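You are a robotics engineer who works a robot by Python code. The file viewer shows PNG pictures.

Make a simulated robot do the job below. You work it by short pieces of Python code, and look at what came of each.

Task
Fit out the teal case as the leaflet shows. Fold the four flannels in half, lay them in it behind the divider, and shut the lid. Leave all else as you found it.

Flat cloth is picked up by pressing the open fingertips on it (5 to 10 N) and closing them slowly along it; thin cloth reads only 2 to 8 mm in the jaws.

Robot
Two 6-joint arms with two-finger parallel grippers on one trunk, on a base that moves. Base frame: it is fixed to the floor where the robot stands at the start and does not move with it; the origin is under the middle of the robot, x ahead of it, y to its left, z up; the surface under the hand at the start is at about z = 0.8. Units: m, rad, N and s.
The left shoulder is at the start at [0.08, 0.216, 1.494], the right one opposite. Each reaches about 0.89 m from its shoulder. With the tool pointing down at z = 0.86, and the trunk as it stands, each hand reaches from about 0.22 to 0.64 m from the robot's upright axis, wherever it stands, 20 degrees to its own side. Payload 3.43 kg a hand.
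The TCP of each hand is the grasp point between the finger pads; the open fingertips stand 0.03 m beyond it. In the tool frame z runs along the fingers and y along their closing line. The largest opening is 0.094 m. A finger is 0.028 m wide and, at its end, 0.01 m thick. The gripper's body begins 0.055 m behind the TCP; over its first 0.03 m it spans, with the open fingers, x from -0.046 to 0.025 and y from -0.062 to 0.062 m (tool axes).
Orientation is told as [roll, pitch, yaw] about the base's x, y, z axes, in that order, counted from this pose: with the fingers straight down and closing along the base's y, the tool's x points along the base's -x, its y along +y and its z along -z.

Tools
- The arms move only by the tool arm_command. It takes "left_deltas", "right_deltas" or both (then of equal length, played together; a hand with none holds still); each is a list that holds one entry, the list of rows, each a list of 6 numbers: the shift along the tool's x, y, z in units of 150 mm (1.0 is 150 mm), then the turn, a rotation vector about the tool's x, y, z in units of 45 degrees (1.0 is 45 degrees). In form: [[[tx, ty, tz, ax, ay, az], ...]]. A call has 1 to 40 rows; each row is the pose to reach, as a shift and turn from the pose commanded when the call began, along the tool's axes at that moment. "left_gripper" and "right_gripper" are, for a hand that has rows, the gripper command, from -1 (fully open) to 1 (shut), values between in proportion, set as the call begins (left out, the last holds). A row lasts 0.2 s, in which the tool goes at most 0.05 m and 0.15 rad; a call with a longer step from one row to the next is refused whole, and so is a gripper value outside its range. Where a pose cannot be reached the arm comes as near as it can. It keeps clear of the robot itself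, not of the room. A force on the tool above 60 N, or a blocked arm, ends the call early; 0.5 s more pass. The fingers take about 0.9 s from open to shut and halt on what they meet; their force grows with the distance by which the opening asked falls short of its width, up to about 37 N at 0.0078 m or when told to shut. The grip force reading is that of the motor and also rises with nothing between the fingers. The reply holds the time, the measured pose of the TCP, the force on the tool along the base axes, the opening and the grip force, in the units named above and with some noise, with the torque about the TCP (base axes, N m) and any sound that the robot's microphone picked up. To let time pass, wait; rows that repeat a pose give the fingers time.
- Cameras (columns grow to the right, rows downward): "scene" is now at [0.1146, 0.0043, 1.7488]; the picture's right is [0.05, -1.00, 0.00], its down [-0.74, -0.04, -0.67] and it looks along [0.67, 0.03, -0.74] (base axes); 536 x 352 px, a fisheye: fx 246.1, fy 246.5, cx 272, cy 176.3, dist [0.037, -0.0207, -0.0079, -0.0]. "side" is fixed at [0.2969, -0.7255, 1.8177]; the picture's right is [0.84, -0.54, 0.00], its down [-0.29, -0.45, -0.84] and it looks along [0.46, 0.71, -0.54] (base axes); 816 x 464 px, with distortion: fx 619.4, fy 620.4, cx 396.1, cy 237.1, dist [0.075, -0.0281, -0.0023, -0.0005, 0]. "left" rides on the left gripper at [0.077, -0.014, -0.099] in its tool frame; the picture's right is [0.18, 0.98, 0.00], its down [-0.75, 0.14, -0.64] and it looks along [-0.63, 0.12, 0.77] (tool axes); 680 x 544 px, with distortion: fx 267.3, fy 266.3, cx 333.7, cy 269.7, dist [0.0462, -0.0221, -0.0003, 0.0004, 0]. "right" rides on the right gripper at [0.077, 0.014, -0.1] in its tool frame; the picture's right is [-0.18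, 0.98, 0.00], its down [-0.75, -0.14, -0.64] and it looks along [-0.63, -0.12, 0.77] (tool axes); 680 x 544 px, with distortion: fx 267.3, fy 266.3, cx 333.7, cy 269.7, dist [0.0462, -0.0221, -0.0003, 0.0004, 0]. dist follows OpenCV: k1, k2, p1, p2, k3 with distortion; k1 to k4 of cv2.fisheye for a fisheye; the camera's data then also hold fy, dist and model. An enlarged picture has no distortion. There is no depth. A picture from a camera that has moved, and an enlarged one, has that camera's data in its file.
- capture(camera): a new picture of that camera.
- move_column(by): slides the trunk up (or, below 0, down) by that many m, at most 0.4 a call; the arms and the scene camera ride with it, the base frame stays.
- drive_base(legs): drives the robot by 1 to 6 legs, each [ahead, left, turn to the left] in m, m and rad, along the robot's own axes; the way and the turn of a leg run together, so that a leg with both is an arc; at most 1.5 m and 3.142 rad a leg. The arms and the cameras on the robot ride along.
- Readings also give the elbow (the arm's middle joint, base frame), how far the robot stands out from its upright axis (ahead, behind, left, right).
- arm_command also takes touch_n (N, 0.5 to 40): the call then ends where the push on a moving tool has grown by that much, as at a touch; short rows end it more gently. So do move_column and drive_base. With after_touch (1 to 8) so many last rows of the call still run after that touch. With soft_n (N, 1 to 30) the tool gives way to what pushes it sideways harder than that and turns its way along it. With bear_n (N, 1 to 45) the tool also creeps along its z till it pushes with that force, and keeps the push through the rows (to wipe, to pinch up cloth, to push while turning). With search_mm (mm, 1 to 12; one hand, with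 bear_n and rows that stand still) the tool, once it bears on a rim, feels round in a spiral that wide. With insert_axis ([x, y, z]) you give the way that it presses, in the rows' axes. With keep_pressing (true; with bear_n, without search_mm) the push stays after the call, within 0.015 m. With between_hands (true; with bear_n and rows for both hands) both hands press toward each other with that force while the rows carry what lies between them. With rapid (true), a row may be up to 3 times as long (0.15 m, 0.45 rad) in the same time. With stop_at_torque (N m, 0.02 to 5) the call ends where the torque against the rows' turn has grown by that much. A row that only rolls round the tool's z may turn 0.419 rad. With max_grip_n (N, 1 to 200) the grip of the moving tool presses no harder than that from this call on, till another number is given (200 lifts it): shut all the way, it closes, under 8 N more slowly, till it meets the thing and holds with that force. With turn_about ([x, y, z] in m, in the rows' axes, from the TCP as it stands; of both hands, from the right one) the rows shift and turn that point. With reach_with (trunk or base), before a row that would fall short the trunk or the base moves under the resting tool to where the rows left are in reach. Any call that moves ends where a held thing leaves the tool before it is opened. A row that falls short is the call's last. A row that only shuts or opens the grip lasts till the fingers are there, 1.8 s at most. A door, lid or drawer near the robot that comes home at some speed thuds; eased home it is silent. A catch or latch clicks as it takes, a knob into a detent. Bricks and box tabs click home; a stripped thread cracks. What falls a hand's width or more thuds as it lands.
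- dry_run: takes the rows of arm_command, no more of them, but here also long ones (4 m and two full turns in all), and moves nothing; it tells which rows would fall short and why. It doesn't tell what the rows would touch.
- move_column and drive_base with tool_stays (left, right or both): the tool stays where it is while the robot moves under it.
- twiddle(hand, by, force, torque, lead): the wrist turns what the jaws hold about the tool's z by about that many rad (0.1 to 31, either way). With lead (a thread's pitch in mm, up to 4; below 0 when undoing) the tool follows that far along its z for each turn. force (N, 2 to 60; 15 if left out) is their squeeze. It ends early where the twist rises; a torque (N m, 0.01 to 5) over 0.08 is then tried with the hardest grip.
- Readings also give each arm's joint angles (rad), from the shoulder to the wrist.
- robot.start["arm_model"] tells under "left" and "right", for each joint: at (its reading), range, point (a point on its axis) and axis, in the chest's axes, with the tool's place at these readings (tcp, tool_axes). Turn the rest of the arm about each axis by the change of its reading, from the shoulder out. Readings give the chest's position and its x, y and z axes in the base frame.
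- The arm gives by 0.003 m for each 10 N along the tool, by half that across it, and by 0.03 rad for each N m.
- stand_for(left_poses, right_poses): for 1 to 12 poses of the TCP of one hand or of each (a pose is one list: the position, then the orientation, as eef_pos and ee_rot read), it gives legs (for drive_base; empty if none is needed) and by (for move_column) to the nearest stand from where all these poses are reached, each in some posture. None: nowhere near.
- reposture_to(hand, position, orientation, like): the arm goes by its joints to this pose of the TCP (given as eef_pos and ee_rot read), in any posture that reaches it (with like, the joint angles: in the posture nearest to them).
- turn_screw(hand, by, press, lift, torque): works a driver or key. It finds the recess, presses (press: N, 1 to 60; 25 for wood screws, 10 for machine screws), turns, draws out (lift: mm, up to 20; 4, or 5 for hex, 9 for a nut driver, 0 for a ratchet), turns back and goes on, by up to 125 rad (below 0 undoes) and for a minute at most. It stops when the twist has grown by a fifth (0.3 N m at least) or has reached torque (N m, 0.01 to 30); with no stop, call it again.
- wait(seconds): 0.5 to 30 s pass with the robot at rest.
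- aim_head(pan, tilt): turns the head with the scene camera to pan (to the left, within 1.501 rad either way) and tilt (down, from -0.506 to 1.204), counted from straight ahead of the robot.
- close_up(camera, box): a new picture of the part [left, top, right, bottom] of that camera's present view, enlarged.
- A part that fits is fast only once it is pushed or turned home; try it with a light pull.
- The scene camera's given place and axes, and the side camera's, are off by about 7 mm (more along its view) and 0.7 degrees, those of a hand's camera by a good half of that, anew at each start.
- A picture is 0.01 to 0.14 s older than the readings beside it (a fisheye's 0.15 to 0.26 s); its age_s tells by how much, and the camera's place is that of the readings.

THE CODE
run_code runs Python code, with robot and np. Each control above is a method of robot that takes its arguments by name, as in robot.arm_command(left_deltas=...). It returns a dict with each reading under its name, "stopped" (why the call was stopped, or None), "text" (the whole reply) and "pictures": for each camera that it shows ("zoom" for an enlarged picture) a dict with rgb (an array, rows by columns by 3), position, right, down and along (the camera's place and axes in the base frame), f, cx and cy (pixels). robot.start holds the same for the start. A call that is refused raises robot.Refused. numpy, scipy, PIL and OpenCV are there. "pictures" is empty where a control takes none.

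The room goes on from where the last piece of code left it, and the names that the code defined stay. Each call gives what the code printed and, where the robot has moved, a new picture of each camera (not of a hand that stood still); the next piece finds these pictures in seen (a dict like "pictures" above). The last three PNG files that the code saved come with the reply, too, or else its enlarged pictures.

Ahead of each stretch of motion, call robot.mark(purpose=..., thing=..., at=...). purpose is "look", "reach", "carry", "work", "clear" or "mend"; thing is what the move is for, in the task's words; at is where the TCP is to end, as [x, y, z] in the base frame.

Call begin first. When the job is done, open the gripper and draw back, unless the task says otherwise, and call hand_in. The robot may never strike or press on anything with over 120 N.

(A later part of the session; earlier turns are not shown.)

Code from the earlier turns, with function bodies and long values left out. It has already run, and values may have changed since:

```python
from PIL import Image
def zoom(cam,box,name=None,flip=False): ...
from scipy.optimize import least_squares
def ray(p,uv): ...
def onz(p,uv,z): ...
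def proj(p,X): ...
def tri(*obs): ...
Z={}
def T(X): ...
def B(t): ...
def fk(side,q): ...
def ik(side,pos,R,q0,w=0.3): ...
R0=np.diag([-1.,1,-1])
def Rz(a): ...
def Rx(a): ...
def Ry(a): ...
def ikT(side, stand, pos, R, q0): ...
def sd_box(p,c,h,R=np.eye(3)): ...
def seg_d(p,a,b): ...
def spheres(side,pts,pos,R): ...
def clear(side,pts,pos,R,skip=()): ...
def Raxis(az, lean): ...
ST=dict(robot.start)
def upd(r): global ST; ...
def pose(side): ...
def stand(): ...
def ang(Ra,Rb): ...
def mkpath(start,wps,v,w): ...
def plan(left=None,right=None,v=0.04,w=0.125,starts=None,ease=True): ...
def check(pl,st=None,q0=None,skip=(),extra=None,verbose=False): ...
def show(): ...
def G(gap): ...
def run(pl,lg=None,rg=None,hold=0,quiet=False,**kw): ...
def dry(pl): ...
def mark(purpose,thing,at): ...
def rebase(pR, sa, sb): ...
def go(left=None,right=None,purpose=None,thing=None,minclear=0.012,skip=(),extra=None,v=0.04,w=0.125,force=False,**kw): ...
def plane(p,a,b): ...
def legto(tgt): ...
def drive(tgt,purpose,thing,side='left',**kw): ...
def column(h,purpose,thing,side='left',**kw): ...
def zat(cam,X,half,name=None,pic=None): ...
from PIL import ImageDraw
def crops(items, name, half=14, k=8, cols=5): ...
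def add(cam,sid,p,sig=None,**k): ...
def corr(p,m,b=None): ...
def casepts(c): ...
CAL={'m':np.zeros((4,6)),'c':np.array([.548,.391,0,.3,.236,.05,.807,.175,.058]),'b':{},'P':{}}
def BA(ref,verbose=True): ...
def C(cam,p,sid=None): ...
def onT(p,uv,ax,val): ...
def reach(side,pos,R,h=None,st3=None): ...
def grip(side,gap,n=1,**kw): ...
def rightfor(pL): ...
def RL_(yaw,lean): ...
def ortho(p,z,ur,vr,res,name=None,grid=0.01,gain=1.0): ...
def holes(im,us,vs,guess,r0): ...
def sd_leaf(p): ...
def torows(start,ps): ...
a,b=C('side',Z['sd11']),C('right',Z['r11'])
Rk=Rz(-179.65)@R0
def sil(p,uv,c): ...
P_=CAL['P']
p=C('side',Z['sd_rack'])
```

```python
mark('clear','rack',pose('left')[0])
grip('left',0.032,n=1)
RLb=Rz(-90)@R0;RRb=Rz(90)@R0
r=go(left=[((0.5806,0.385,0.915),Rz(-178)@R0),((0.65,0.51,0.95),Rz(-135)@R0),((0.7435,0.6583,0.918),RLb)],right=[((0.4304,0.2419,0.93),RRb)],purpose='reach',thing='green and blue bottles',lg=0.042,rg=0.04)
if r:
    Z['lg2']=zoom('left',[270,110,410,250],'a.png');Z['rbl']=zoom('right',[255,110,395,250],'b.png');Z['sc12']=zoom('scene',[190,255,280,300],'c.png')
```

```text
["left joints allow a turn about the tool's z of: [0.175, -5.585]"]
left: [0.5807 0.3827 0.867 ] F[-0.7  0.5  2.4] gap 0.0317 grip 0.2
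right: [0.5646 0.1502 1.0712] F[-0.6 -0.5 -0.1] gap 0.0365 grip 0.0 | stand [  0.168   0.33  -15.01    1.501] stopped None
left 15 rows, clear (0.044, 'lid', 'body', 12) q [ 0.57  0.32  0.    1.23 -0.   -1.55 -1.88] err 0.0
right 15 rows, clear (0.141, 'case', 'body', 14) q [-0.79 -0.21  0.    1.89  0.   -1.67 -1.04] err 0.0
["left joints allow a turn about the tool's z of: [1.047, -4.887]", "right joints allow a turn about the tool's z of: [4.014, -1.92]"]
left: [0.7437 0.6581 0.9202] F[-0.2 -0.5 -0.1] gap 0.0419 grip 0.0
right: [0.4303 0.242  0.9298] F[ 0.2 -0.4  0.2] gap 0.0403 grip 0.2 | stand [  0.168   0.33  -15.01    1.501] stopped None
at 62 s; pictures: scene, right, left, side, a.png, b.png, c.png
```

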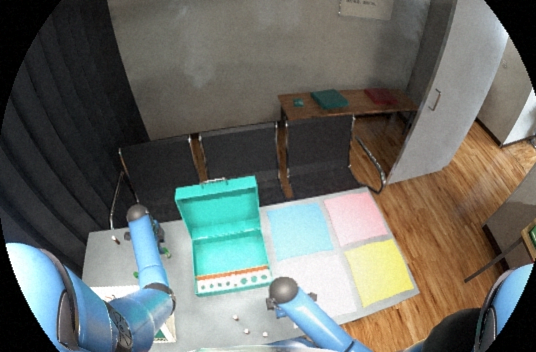

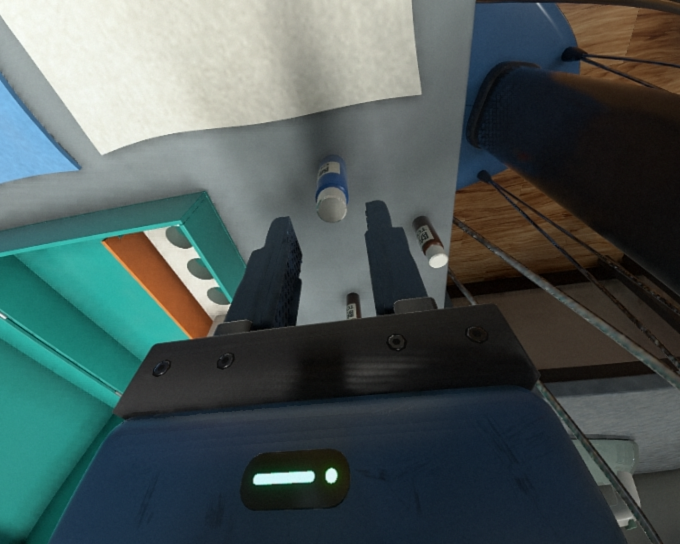

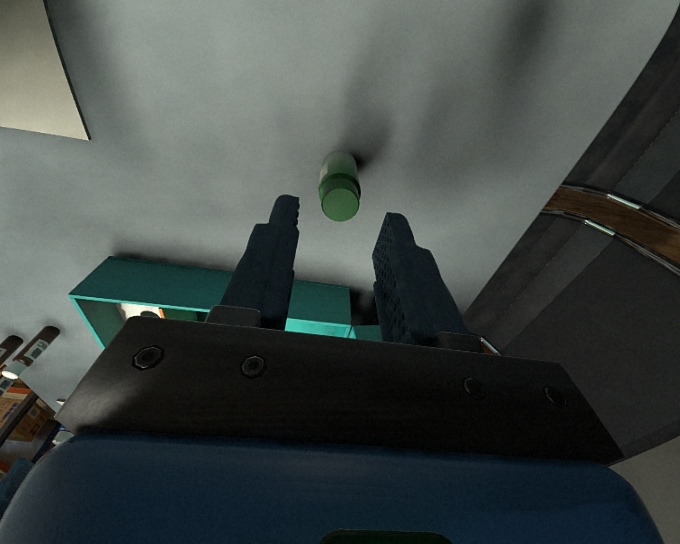

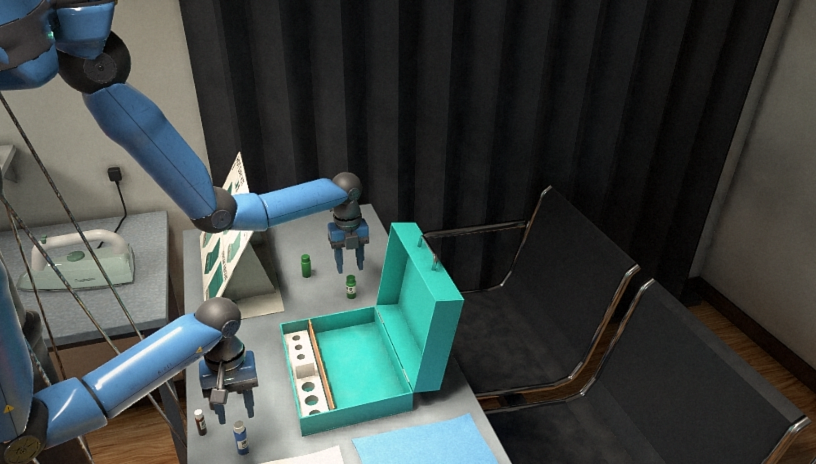

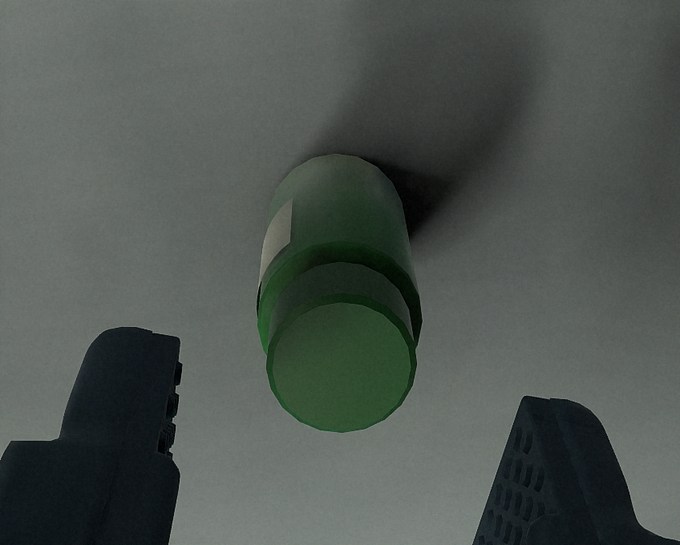

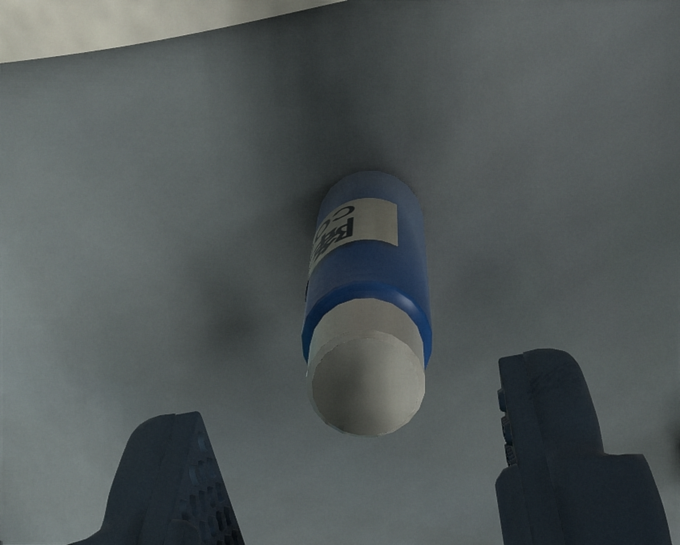

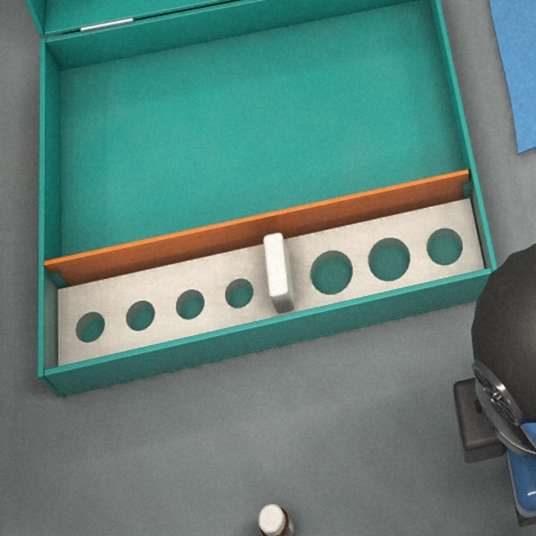

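```python
S12=seen
def intool(side,p,uv,zt=0.03):
    P0,R=pose(side);o,d=ray(p,uv);o=R.T@(T(o)-P0);d=R.T@T(d);return o+d*(zt-o[2])/d[2]
pl_,pr_=C('left',Z['lg2']),C('right',Z['rbl'])
print('g2',onT(pl_,(341,367),2,.8632),'blue',onT(pr_,(368,386),2,.8753))
print('L tips',intool('left',pl_,(180,338)),intool('left',pl_,(524,397)),'R tips',intool('right',pr_,(200,412)),intool('right',pr_,(499,359)))
Z['sd12']=zoom('side',[275,315,345,425],'a.png')
guess=[(0.58,v) for v in (0.5108,0.4778,0.4446,0.4116,0.3484,0.3083,0.2691)];rad=[.0095]*4+[.0145,.0145,.0126]
for cam,k in (('scene','sc12'),('side','sd12')):
    im,us,vs=ortho(C(cam,Z[k]),0.8225,(0.53,0.63),(0.22,0.56),0.0003,'b.png' if cam=='scene' else 'c.png',grid=0.02)
    print(cam,holes(im,us,vs,guess,rad))
```

```text
g2 [0.7444 0.6579 0.8632] blue [0.4304 0.2423 0.8753]
L tips [ 0.0128 -0.0224  0.03  ] [0.0127 0.0212 0.03  ] R tips [ 0.0127 -0.0213  0.03  ] [0.0128 0.0209 0.03  ]
scene [[0.5782 0.5119 0.0095 0.    ]
 [0.5785 0.479  0.0095 0.    ]
 [0.5787 0.4461 0.0095 0.    ]
 [0.5789 0.4132 0.0095 0.    ]
 [0.5794 0.3503 0.0145 0.    ]
 [0.5797 0.3104 0.0144 0.    ]
 [0.58   0.2715 0.0125 0.    ]]
side [[0.5771 0.5118 0.0095 0.    ]
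 [0.5774 0.4789 0.0095 0.    ]
 [0.5777 0.446  0.0095 0.    ]
 [0.5803 0.4114 0.0094 0.0011]
 [0.5784 0.3503 0.0144 0.    ]
 [0.5786 0.3104 0.0145 0.    ]
 [0.5789 0.2711 0.0128 0.0003]]
at 62 s; pictures: a.png, b.png, c.png
```

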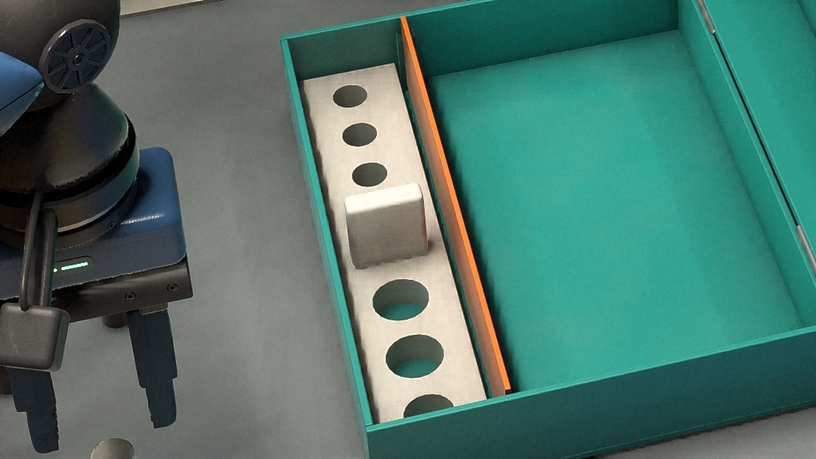

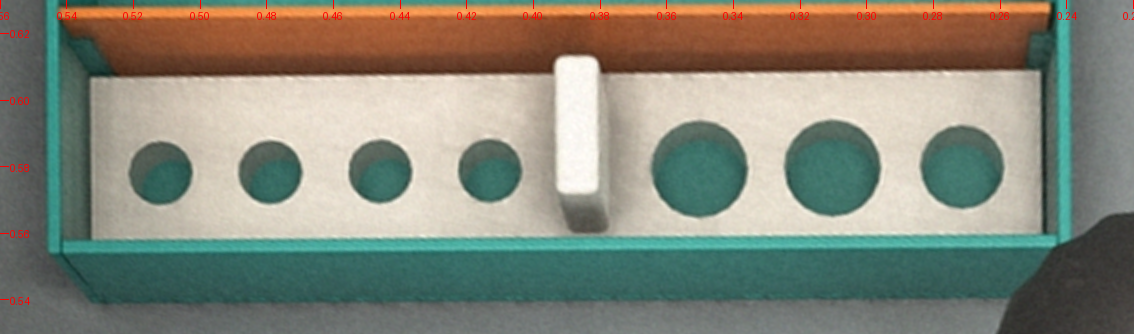

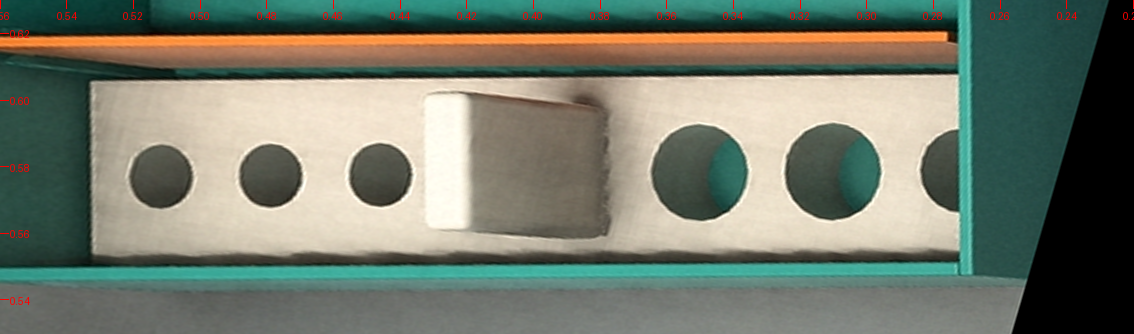

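```python
HO={1:(0.5777,0.5118),2:(0.578,0.479),3:(0.5782,0.446),4:(0.5784,0.4131),5:(0.5789,0.3503),6:(0.5792,0.3104),7:(0.5795,0.2715)}
HR={1:.0095,2:.0095,3:.0095,4:.0095,5:.0145,6:.0145,7:.0126}
r=go(left=[((0.7444,0.6579,0.881),RLb)],right=[((0.4304,0.2423,0.893),RRb)],purpose='reach',thing='green and blue bottles',v=0.015)
run({'left':[pose('left')]*2,'right':[pose('right')]*2},lg=0.0,rg=0.0,max_grip_n=18)
gL,gR=pose('left'),pose('right')
if ST['left_finger_gap']>0.015 and ST['right_finger_gap']>0.012:
    r=go(left=[((0.7444,0.6579,0.915),RLb),((0.70,0.58,0.96),RLb),((0.585,0.45,0.965),RLb)],
         right=[((0.4324,0.2423,0.925),RRb),((0.50,0.255,0.968),RRb),((0.572,0.270,0.966),RRb),((0.5795,0.2715,0.94),RRb)],purpose='carry',thing='green and blue bottles',v=0.03)
    Z['rh']=zoom('right',[265,110,395,240],'a.png');Z['lh']=zoom('left',[260,20,420,260],'b.png')
```

```text
left 4 rows, clear (0.046, 'leaf', 'fore', 3) q [ 0.57  0.35  0.    1.07 -0.   -1.41 -1.88] err 0.0
right 4 rows, clear (0.108, 'case', 'body', 3) q [-0.79 -0.21  0.    1.76  0.   -1.56 -1.04] err 0.0
["left joints allow a turn about the tool's z of: [1.047, -4.887]", "right joints allow a turn about the tool's z of: [4.014, -1.92]"]
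left: [0.7442 0.6573 0.881 ] F[-0.4 -0.7  1.7] gap 0.0419 grip 0.0
right: [0.4305 0.242  0.8935] F[ 0.7 -0.5  0.4] gap 0.0403 grip 0.1 | stand [  0.168   0.33  -15.01    1.501] stopped None
["left joints allow a turn about the tool's z of: [1.047, -4.887]", "right joints allow a turn about the tool's z of: [4.014, -1.92]"]
left: [0.7448 0.6575 0.8806] F[-0.1 -0.8  1.5] gap 0.0218 grip 15.5
right: [0.4306 0.2424 0.8932] F[0.  0.  0.7] gap 0.0182 grip 18.1 | stand [  0.168   0.33  -15.01    1.501] stopped None
left 12 rows, clear (0.037, 'lid', 'body', 3) q [ 0.03 -0.17  0.    1.96  0.   -1.79 -1.34] err 0.0
right 12 rows, clear (0.118, 'case', 'body', 0) q [-0.67  0.19  0.    1.47  0.   -1.66 -1.16] err 0.0
["left joints allow a turn about the tool's z of: [1.571, -4.189]", "right joints allow a turn about the tool's z of: [4.014, -1.745]"]
left: [0.584  0.4497 0.966 ] F[-0.3  0.8  0.3] gap 0.0218 grip 15.9
right: [0.5797 0.2707 0.9401] F[ 0.6 -0.2  0.4] gap 0.0182 grip 17.9 | stand [  0.168   0.33  -15.01    1.501] stopped None
at 68 s; pictures: scene, right, left, side, a.png, b.png
```

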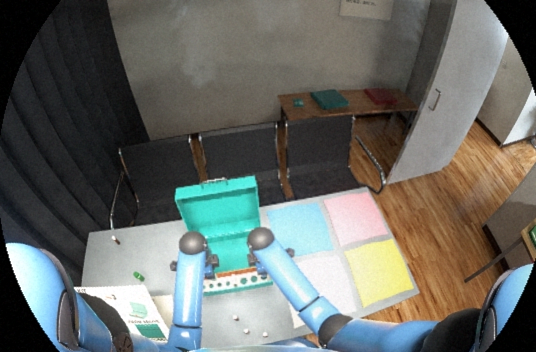

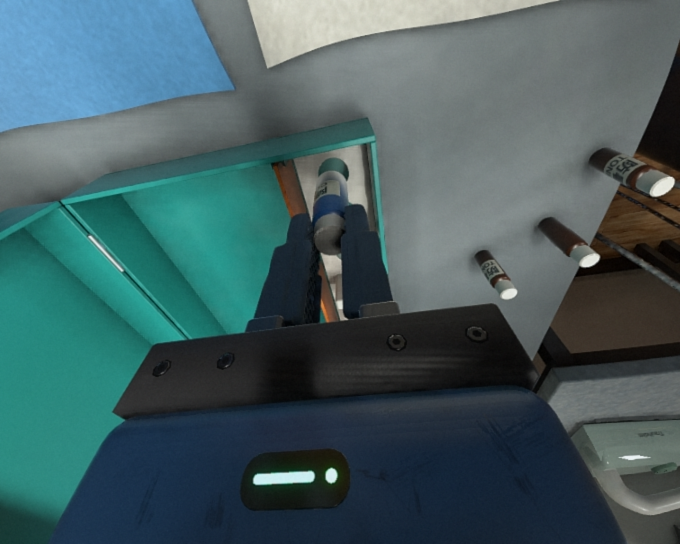

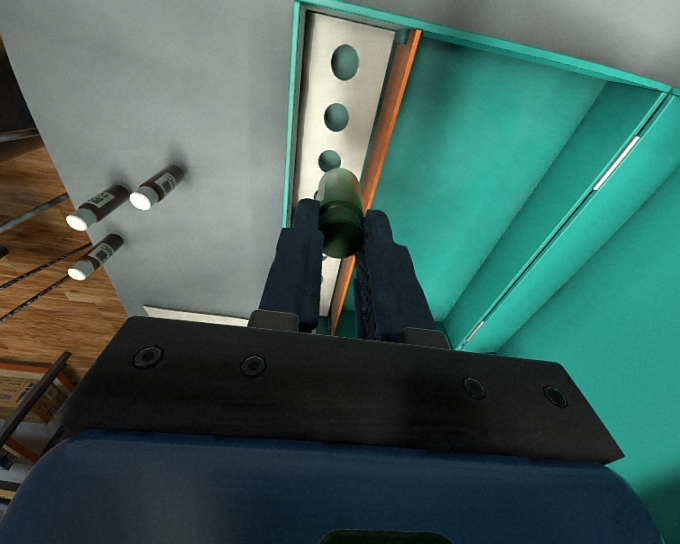

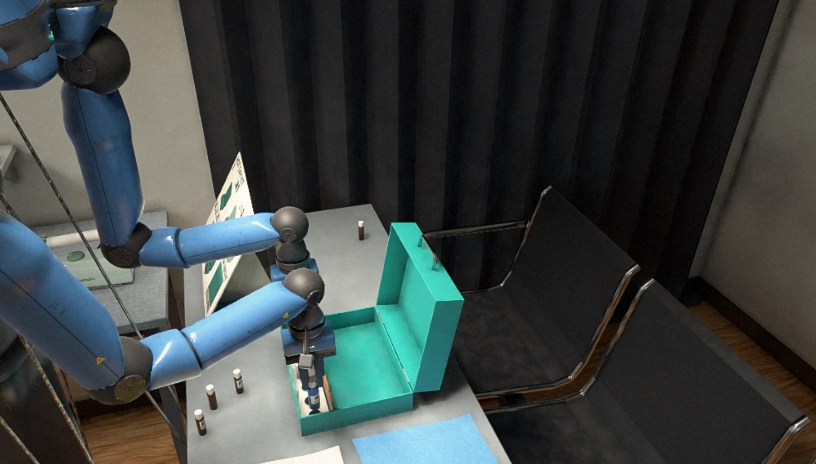

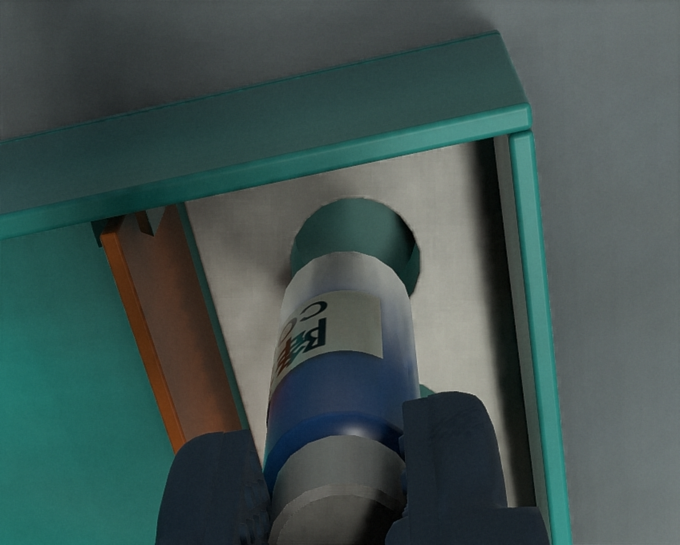

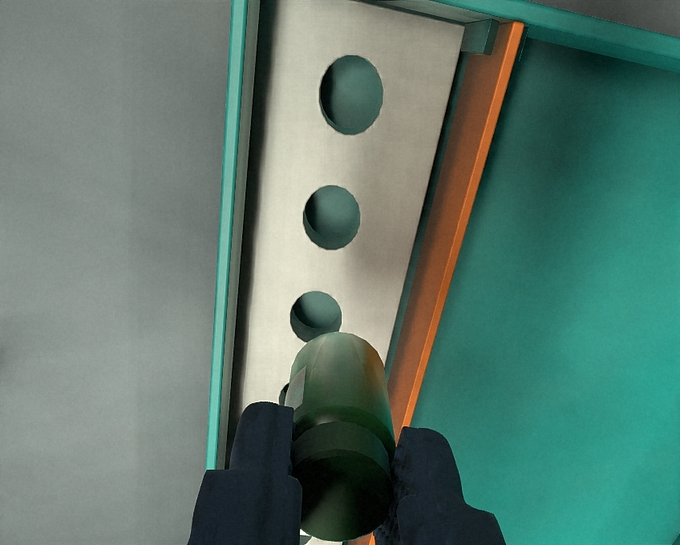

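```python
def circ(p,uvs,z,r):
    pts=np.array([onT(p,uv,2,z)[:2] for uv in uvs]);o=T(p['position'])[:2];m=pts.mean(0);g=m+(m-o)/np.linalg.norm(m-o)*r*.7
    s=least_squares(lambda x:np.linalg.norm(pts-x,axis=1)-r,g);return s.x.round(4),round(float(np.abs(s.fun).max()),4)
def overlay(p,circles,name):
    t=Image.fromarray(p['rgb']);d=ImageDraw.Draw(t)
    for c,rr,col in circles:
        for uv in proj(p,[B(np.array(c)+[rr*np.cos(a),rr*np.sin(a),0]) for a in np.linspace(0,2*np.pi,40)]): d.ellipse([uv[0]-1,uv[1]-1,uv[0]+1,uv[1]+1],fill=col)
    t.save(name)
p=C('right',Z['rh']);pR=pose('right');zb=0.802+pR[0][2]-gR[0][2]
print('hole',circ(p,[(291,262),(310,216),(355,197),(400,215),(421,265)],.8225,.0126),'foot',circ(p,[(286,290),(310,260),(345,251),(385,264),(408,295)],zb,.0114),pR[0])
p2=C('left',Z['lh']);pL=pose('left');zb2=0.801+pL[0][2]-gL[0][2]
im,us,vs=ortho(p2,0.8225,(0.55,0.61),(0.42,0.54),0.0003);print(holes(im,us,vs,[HO[1],HO[2],HO[3]],[.0095]*3))
print('green foot',circ(p2,[(294,362),(312,339),(340,332),(368,342),(384,368)],zb2,.0134),pL[0])
overlay(p,[((*HO[7],.8225),.0126,'red'),((*pR[0][:2],zb),.0114,'yellow')],'a.png');overlay(p2,[((*HO[i],.8225),.0095,'red') for i in (1,2,3)]+[((*pL[0][:2],zb2),.0134,'yellow')],'b.png')
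```

```text
hole (array([0.5788, 0.2715]), 0.0001) foot (array([0.5803, 0.2704]), 0.0001) [0.5797 0.2707 0.9401]
[[0.577  0.5104 0.0096 0.    ]
 [0.5773 0.4773 0.0096 0.    ]
 [0.5775 0.4443 0.0096 0.0001]]
green foot (array([0.584 , 0.4495]), 0.0001) [0.584  0.4497 0.966 ]
at 68 s; pictures: a.png, b.png
```

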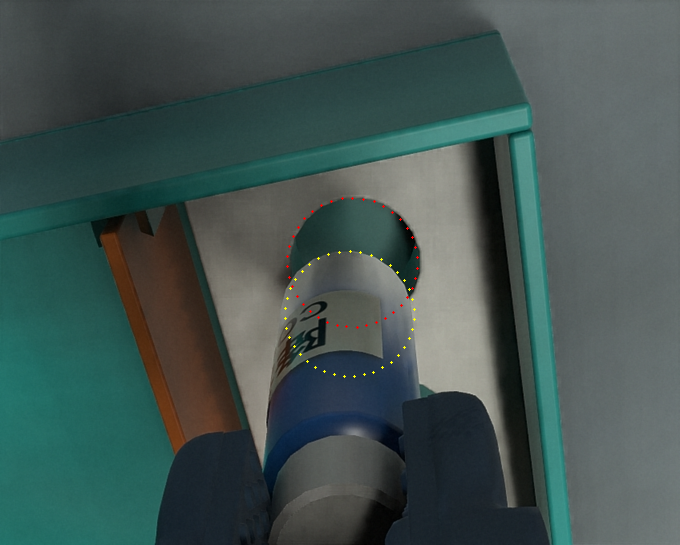

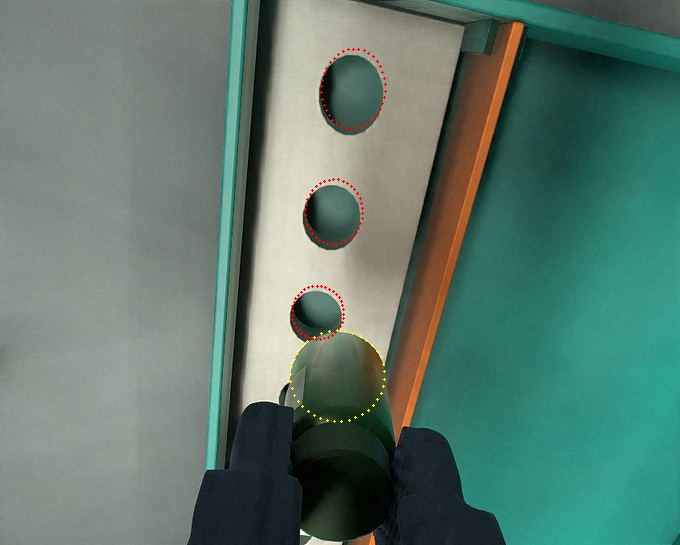

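```python
def insert(side,xy,zfinal,R,thing,z1=None):
    P0=pose(side)[0];z1=z1 or P0[2]-0.01
    r=go(**{side:[((xy[0],xy[1],z1),R),((xy[0],xy[1],zfinal-0.0025),R)]},purpose='carry',thing=thing,v=0.008,touch_n=6)
    dz=pose(side)[0][2]-zfinal;print('dz',round(dz,4));return r is not None and dz<0.003
ok=insert('right',(0.5782,0.2718),0.8967,RRb,'blue bottle')
if ok:
    mark('clear','blue bottle',pose('right')[0]);grip('right',0.032,n=1)
    r=go(right=[((0.578,0.2715,0.925),RRb),((0.53,0.12,0.985),RRb)],left=[((0.583,0.42,0.966),RLb),((0.5785,0.312,0.96),RLb),((0.5785,0.3088,0.932),RLb)],purpose='carry',thing='green bottle',v=0.03)
    Z['lh']=zoom('left',[275,110,405,240],'a.png')
```

```text
right 7 rows, clear (0.095, 'case', 'body', 6) q [-0.68  0.21  0.    1.31  0.   -1.52 -1.16] err 0.0
["right joints allow a turn about the tool's z of: [4.014, -1.745]", "stopped in row 7 (right hand): the force on the tool changed by as much as was asked; the commanded pose now lies on the row's line, as far along as the tool got"]
left: [0.5847 0.4501 0.9654] F[-0.6  0.4  0.5] gap 0.0218 grip 15.9
right: [0.5783 0.2718 0.899 ] F[ 0.5 -0.3  2.1] gap 0.0182 grip 17.8 | stand [  0.168   0.33  -15.01    1.501] stopped stopped in row 7 (right hand): the force on the tool changed by as much as was asked; the commanded pose now lies on the row's line, as far along as the tool got
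dz 0.0023
["right joints allow a turn about the tool's z of: [4.014, -1.745]"]
left: [0.5846 0.4501 0.9656] F[-0.7  0.4  0.5] gap 0.0218 grip 15.7
right: [0.5777 0.272  0.8993] F[ 1.2 -0.4  0. ] gap 0.0323 grip 0.1 | stand [  0.168   0.33  -15.01    1.501] stopped None
left 8 rows, clear (0.101, 'leaf', 'cam', 0) q [-0.38 -0.02  0.    1.71  0.   -1.68 -0.93] err 0.0
right 8 rows, clear (0.118, 'case', 'body', 0) q [-0.32 -0.03  0.    1.88 -0.   -1.85 -1.51] err 0.0
["left joints allow a turn about the tool's z of: [2.094, -3.84]", "right joints allow a turn about the tool's z of: [4.363, -1.396]"]
left: [0.5787 0.309  0.9322] F[-0.8  0.4  1.2] gap 0.0218 grip 15.4
right: [0.5291 0.12   0.9847] F[0.1 0.8 0. ] gap 0.0323 grip 0.2 | stand [  0.168   0.33  -15.01    1.501] stopped None
at 73 s; pictures: scene, right, left, side, a.png
```

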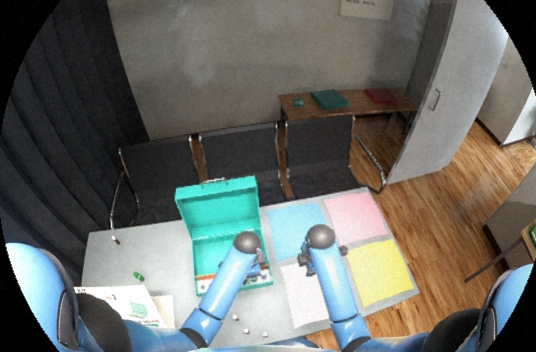

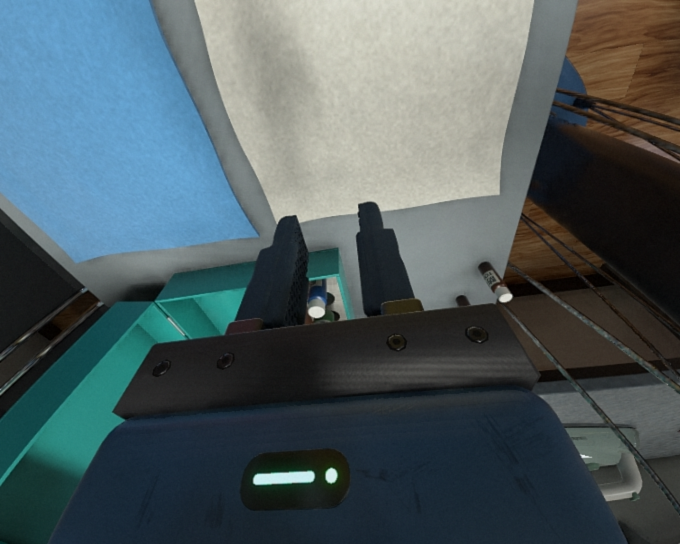

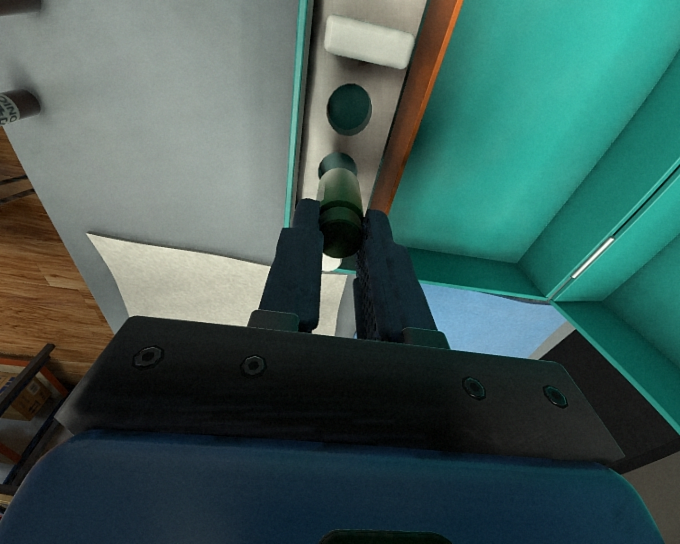

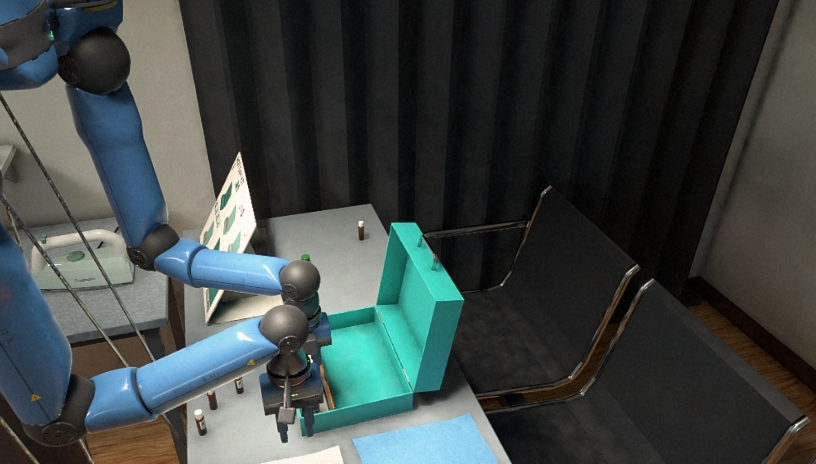

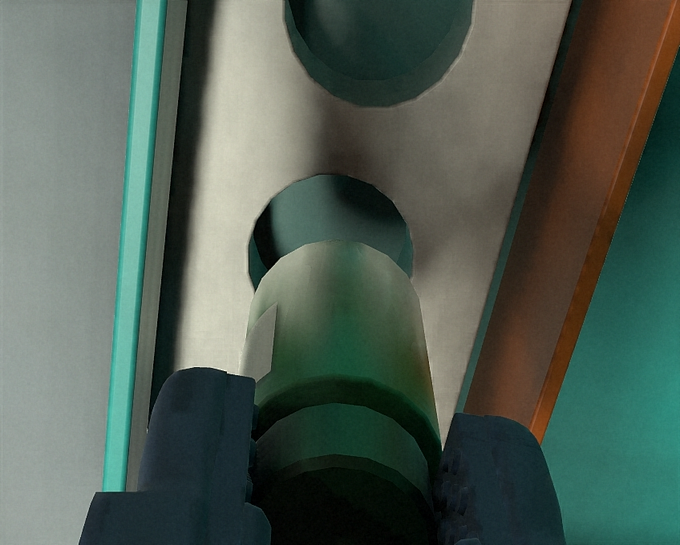

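```python
p=C('left',Z['lh']);pL=pose('left');zb=0.801+pL[0][2]-gL[0][2]
h,e1=circ(p,[(248,258),(265,206),(325,174),(385,196),(413,255)],.8225,.0145);f,e2=circ(p,[(255,290),(285,253),(335,240),(385,254),(413,290)],zb,.0134)
print(h,e1,f,e2,pL[0]);xy=pL[0][:2]+h-f;print(xy)
if np.linalg.norm(h-f)<0.003:
    ok=insert('left',xy,gL[0][2]+0.0055,RLb,'green bottle')
    if ok: mark('clear','green bottle',pose('left')[0]);grip('left',0.034,n=1)
# plan for the far vial
st=stand();q0=np.array([1,1,0,.5,0,-1.2,0])
for lean in (18,22,26):
    Rv=Raxis(37,lean)@Rz(37)@R0;tip=np.array([0.8363,0.9248,0.8484]);Pv=tip-0.03*Rv[:,2]
    for h_ in (1.36,1.38,1.40,1.42,1.44):
        q,e,pts=ikT('left',st[:3]+(h_,),Pv,Rv,q0);print(lean,h_,round(e,4),q[3].round(2),clear('left',pts,Pv,Rv)[:1])
```

```text
[0.5785 0.3083] 0.0002 [0.5785 0.3091] 0.0001 [0.5787 0.309  0.9322]
[0.5787 0.3082]
left 8 rows, clear (0.085, 'case', 'body', 7) q [-0.38 -0.01  0.    1.54  0.   -1.53 -0.93] err 0.0
["left joints allow a turn about the tool's z of: [2.094, -3.84]", "stopped in row 8 (left hand): the force on the tool changed by as much as was asked; the commanded pose now lies on the row's line, as far along as the tool got"]
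left: [0.5787 0.308  0.8863] F[-0.   0.7  1.7] gap 0.0218 grip 15.4
right: [0.5295 0.1203 0.9845] F[-0.1  1.3  0. ] gap 0.0323 grip 0.0 | stand [  0.168   0.33  -15.01    1.501] stopped stopped in row 8 (left hand): the force on the tool changed by as much as was asked; the commanded pose now lies on the row's line, as far along as the tool got
dz 0.0002
["left joints allow a turn about the tool's z of: [2.094, -3.84]"]
left: [0.5788 0.308  0.886 ] F[0.2 0.6 0.9] gap 0.0339 grip 0.2
right: [0.5296 0.1202 0.9845] F[-0.   1.2  0. ] gap 0.0323 grip 0.1 | stand [  0.168   0.33  -15.01    1.501] stopped None
18 1.36 0.0 0.68 [(0.01, 'leaf', 'upper')]
18 1.38 0.0 0.55 [(0.041, 'leaf', 'upper')]
18 1.4 0.0002 0.22 [(0.076, 'v4', 'body')]
18 1.42 0.0092 0.22 [(0.076, 'v4', 'body')]
18 1.44 0.0186 0.22 [(0.076, 'v4', 'body')]
22 1.36 0.0 0.81 [(-0.01, 'leaf', 'upper')]
22 1.38 0.0 0.71 [(0.014, 'leaf', 'upper')]
22 1.4 0.0 0.57 [(0.044, 'leaf', 'upper')]
22 1.42 0.0 0.28 [(0.076, 'v4', 'body')]
22 1.44 0.0095 0.22 [(0.076, 'v4', 'body')]
26 1.36 0.0 0.9 [(-0.02, 'leaf', 'upper')]
26 1.38 0.0 0.81 [(-0.001, 'leaf', 'upper')]
26 1.4 0.0 0.7 [(0.023, 'leaf', 'upper')]
26 1.42 0.0 0.55 [(0.051, 'leaf', 'fore')]
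26 1.44 0.0013 0.22 [(0.076, 'v4', 'body')]
at 76 s; pictures: scene, left, side
```

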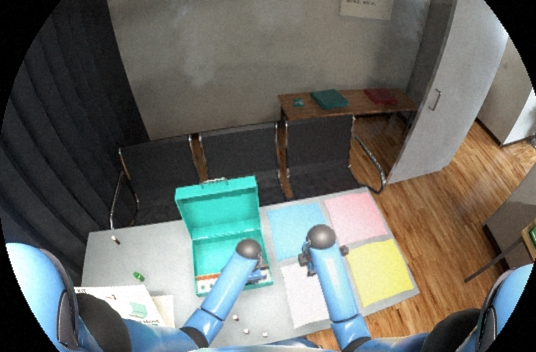

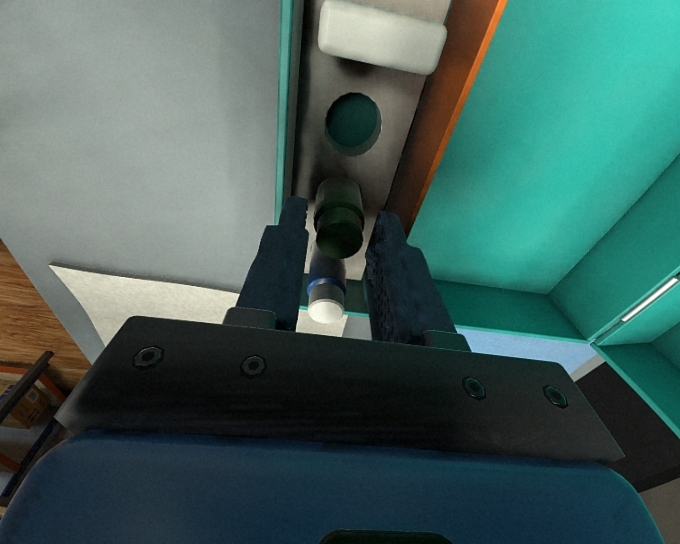

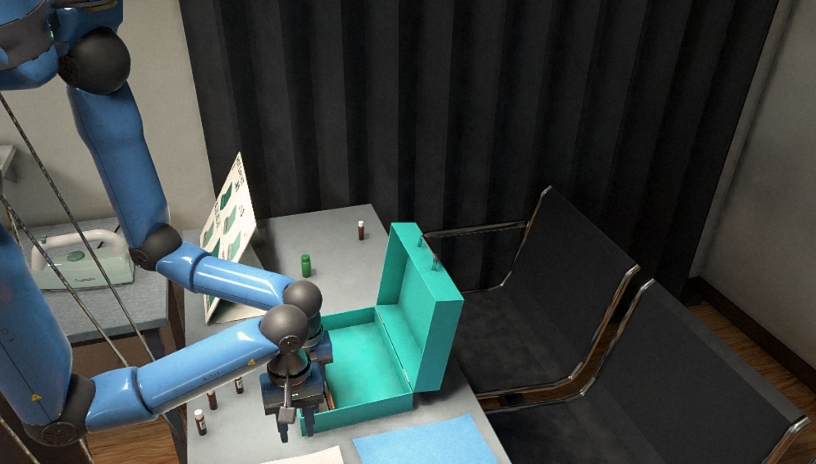

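```python
Rv=Raxis(37,18)@Rz(37)@R0;tip=np.array([0.8363,0.9248,0.8475]);Pv=tip-0.03*Rv[:,2];dz=stand()[3]-1.388
r=go(left=[((0.579,0.312,0.922),RLb),((0.66,0.52,0.985),Rz(-48)@R0),((0.775,0.73,1.02),Raxis(37,8)@Rz(-3)@R0),(Pv+[0,0,dz],Rv)],purpose='reach',thing='brown vial',lg=0.036,minclear=0.024)
if r:
    column(1.388+0.035,'reach','brown vial')
    Z['lv']=zoom('left',[270,130,410,270],'a.png')
```

```text
left 22 rows, clear (0.066, 'leaf', 'cam', 8) q [ 0.91  0.87  0.    0.46  0.   -1.02 -0.01] err 0.0
["left joints allow a turn about the tool's z of: [2.967, -2.967]"]
left: [0.8284 0.9193 0.9914] F[-0.4 -1.6  0.3] gap 0.0368 grip 0.0
right: [0.5295 0.1204 0.9845] F[0.1 1.3 0.1] gap 0.0323 grip 0.1 | stand [  0.168   0.33  -15.01    1.501] stopped None
left: [0.829  0.9189 0.9141] F[-0.2  0.2  1.8] gap 0.0368 grip 0.0
right: [0.5299 0.1208 0.9075] F[ 0.2 -0.5 -0.9] gap 0.0323 grip 0.0 | stand [  0.168   0.33  -15.01    1.423] stopped None
at 83 s; pictures: scene, right, left, side, a.png
```

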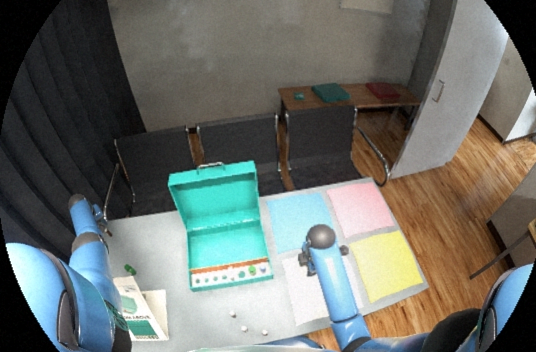

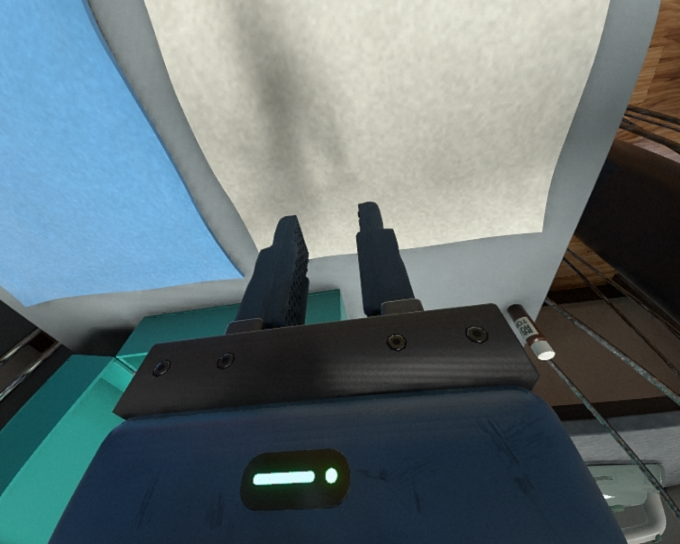

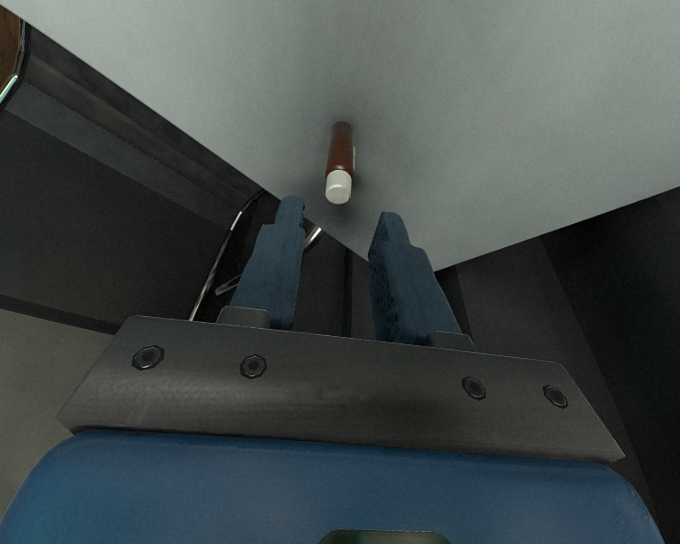

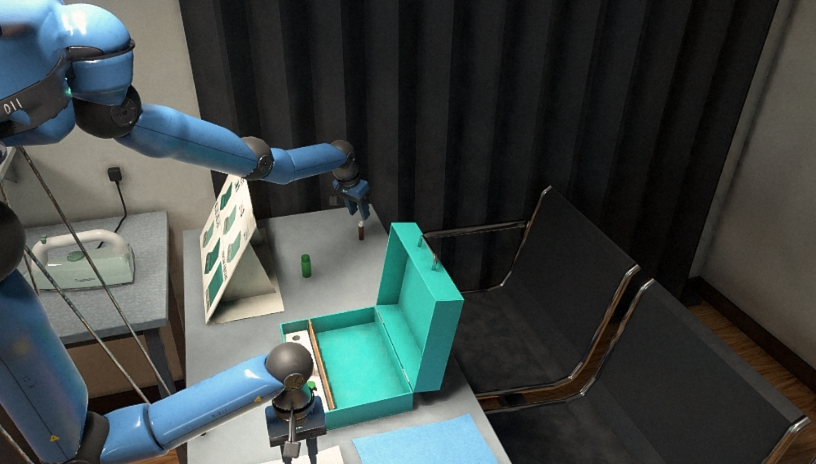

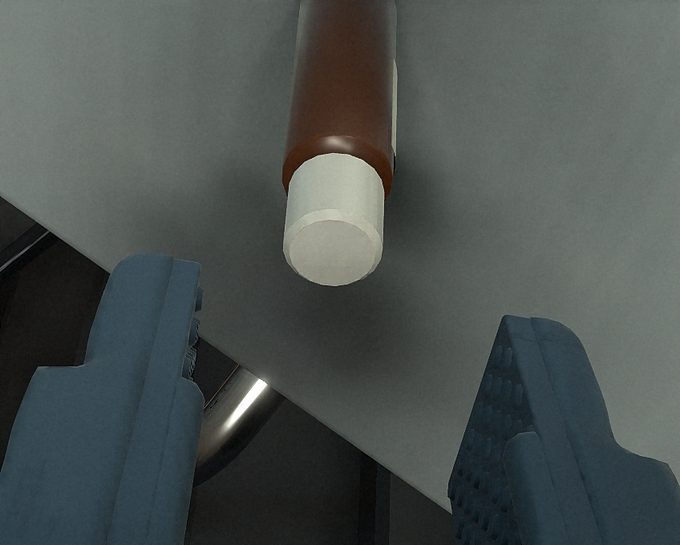

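```python
p=C('left',Z['lv']);X,e=tri((p,(332,252)),(C('side',Z['sd_rack']),(545,124)),(C('scene',Z['sc8_rack']),(298,141)));c=T(X);print(c,e,onT(p,(332,252),2,c[2]))
c=onT(p,(332,252),2,c[2]);Pv=np.array([c[0],c[1],c[2]-0.0115])-0.03*Rv[:,2];pL=pose('left');print(Pv,pL[0])
d=Pv-pL[0]
if np.linalg.norm(d[:2])<0.002:
    column(stand()[3]+d[2],'reach','brown vial')
    grip('left',0.0,n=2,max_grip_n=18);gL=pose('left');ctop=c
    zoom('left',[270,130,410,270],'a.png')
```

```text
[0.8361 0.9235 0.8593] [0.0007, 0.0004, 0.0009] [0.8366 0.9231 0.8593]
[0.8292 0.9175 0.8764] [0.829  0.9189 0.9141]
left: [0.8286 0.9189 0.8761] F[-0.9  1.   1.8] gap 0.0368 grip 0.1
right: [0.5296 0.1201 0.8698] F[-0.2  0.9  0.7] gap 0.0323 grip 0.1 | stand [  0.167   0.33  -15.01    1.385] stopped None
["left joints allow a turn about the tool's z of: [2.967, -2.967]"]
left: [0.8288 0.9186 0.8763] F[-0.9  0.5  1.8] gap 0.0134 grip 15.8
right: [0.5297 0.1202 0.8694] F[-0.1  0.8  0.7] gap 0.0323 grip 0.2 | stand [  0.168   0.33  -15.01    1.385] stopped None
at 86 s; pictures: scene, right, left, side, a.png
```

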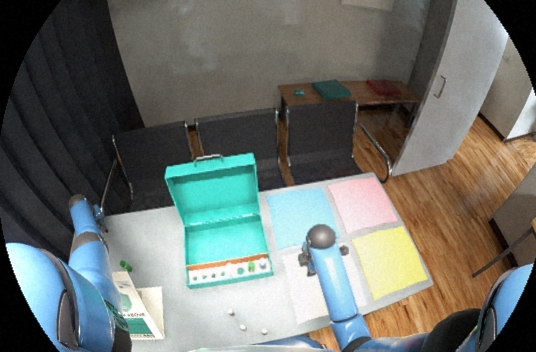

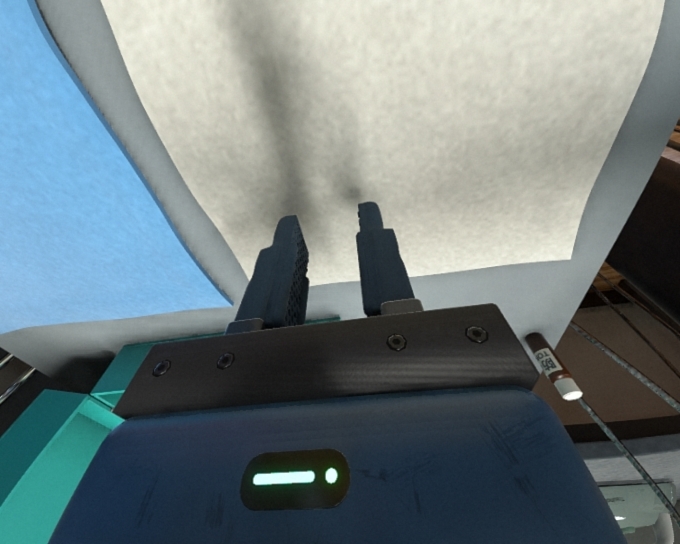

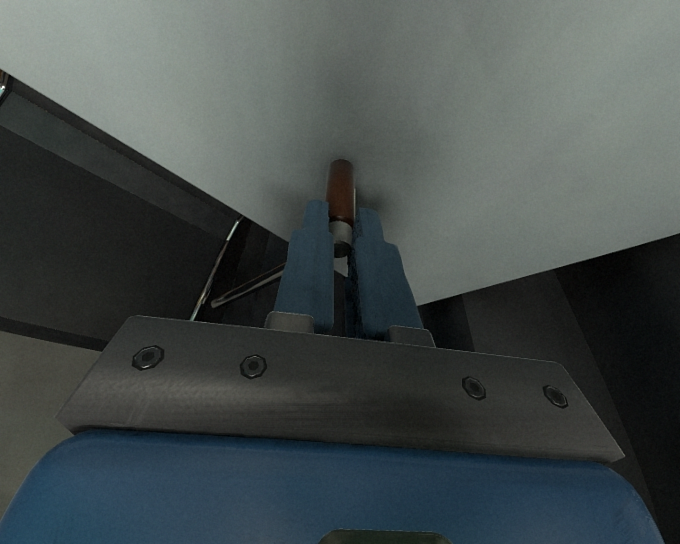

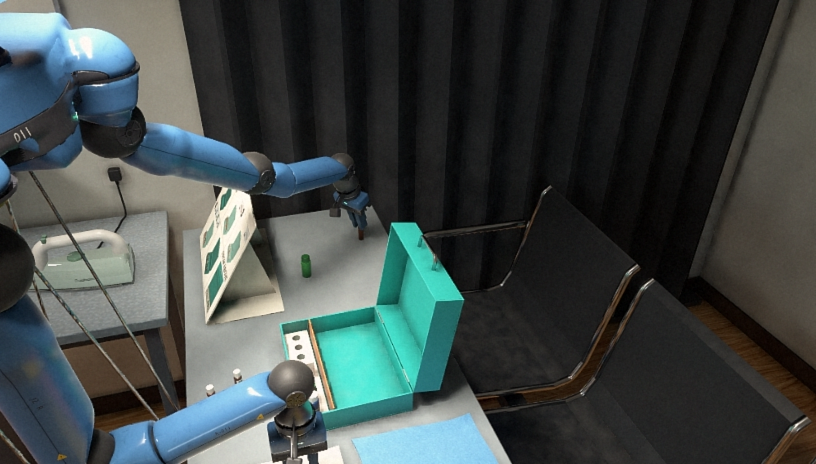

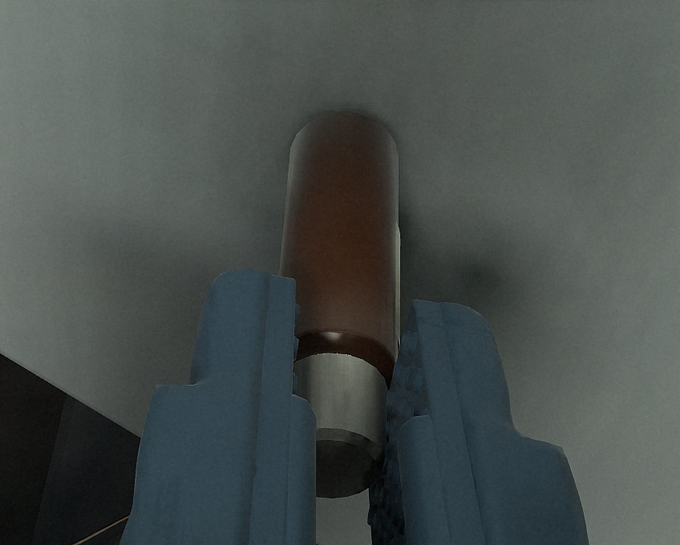

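```python
p=C('left',seen['left']);foot=np.array([0.8360,0.9240,0.7995]);fL=gL[1].T@(foot-gL[0])
column(1.50,'carry','brown vial')
Rp=Rz(53)@gL[1]
def tcpfor(f,R): return np.array(f)-R@fL
h1=np.array([0.577,0.5104])
r=go(left=[(tcpfor((0.76,0.76,0.93),Rz(15)@gL[1]),Rz(15)@gL[1]),(tcpfor((0.63,0.56,0.90),Rz(45)@gL[1]),Rz(45)@gL[1]),(tcpfor((*(h1+[.003,.002]),0.872),Rp),Rp),(tcpfor((*h1,0.845),Rp),Rp)],purpose='carry',thing='brown vial',minclear=0.024)
if r: Z['lh']=zoom('left',[285,110,405,230],'a.png')
```

```text
left: [0.829  0.9189 0.9901] F[-0.1  1.3  1.4] gap 0.0134 grip 16.1
right: [0.5301 0.1203 0.983 ] F[ 0.5  0.3 -1.4] gap 0.0323 grip 0.0 | stand [  0.168   0.33  -15.01    1.5  ] stopped None
left 15 rows, clear (0.066, 'leaf', 'fore', 4) q [-0.02 -0.19  0.    1.81 -0.31 -1.71  1.82] err 0.0
["left joints allow a turn about the tool's z of: [4.712, -1.047]"]
left: [0.5778 0.5006 0.9223] F[ 1.6 -0.4  0.8] gap 0.0134 grip 16.0
right: [0.529  0.1205 0.9838] F[0.9 0.2 0.5] gap 0.0323 grip 0.0 | stand [  0.167   0.33  -15.01    1.5  ] stopped None
at 91 s; pictures: scene, right, left, side, a.png
```

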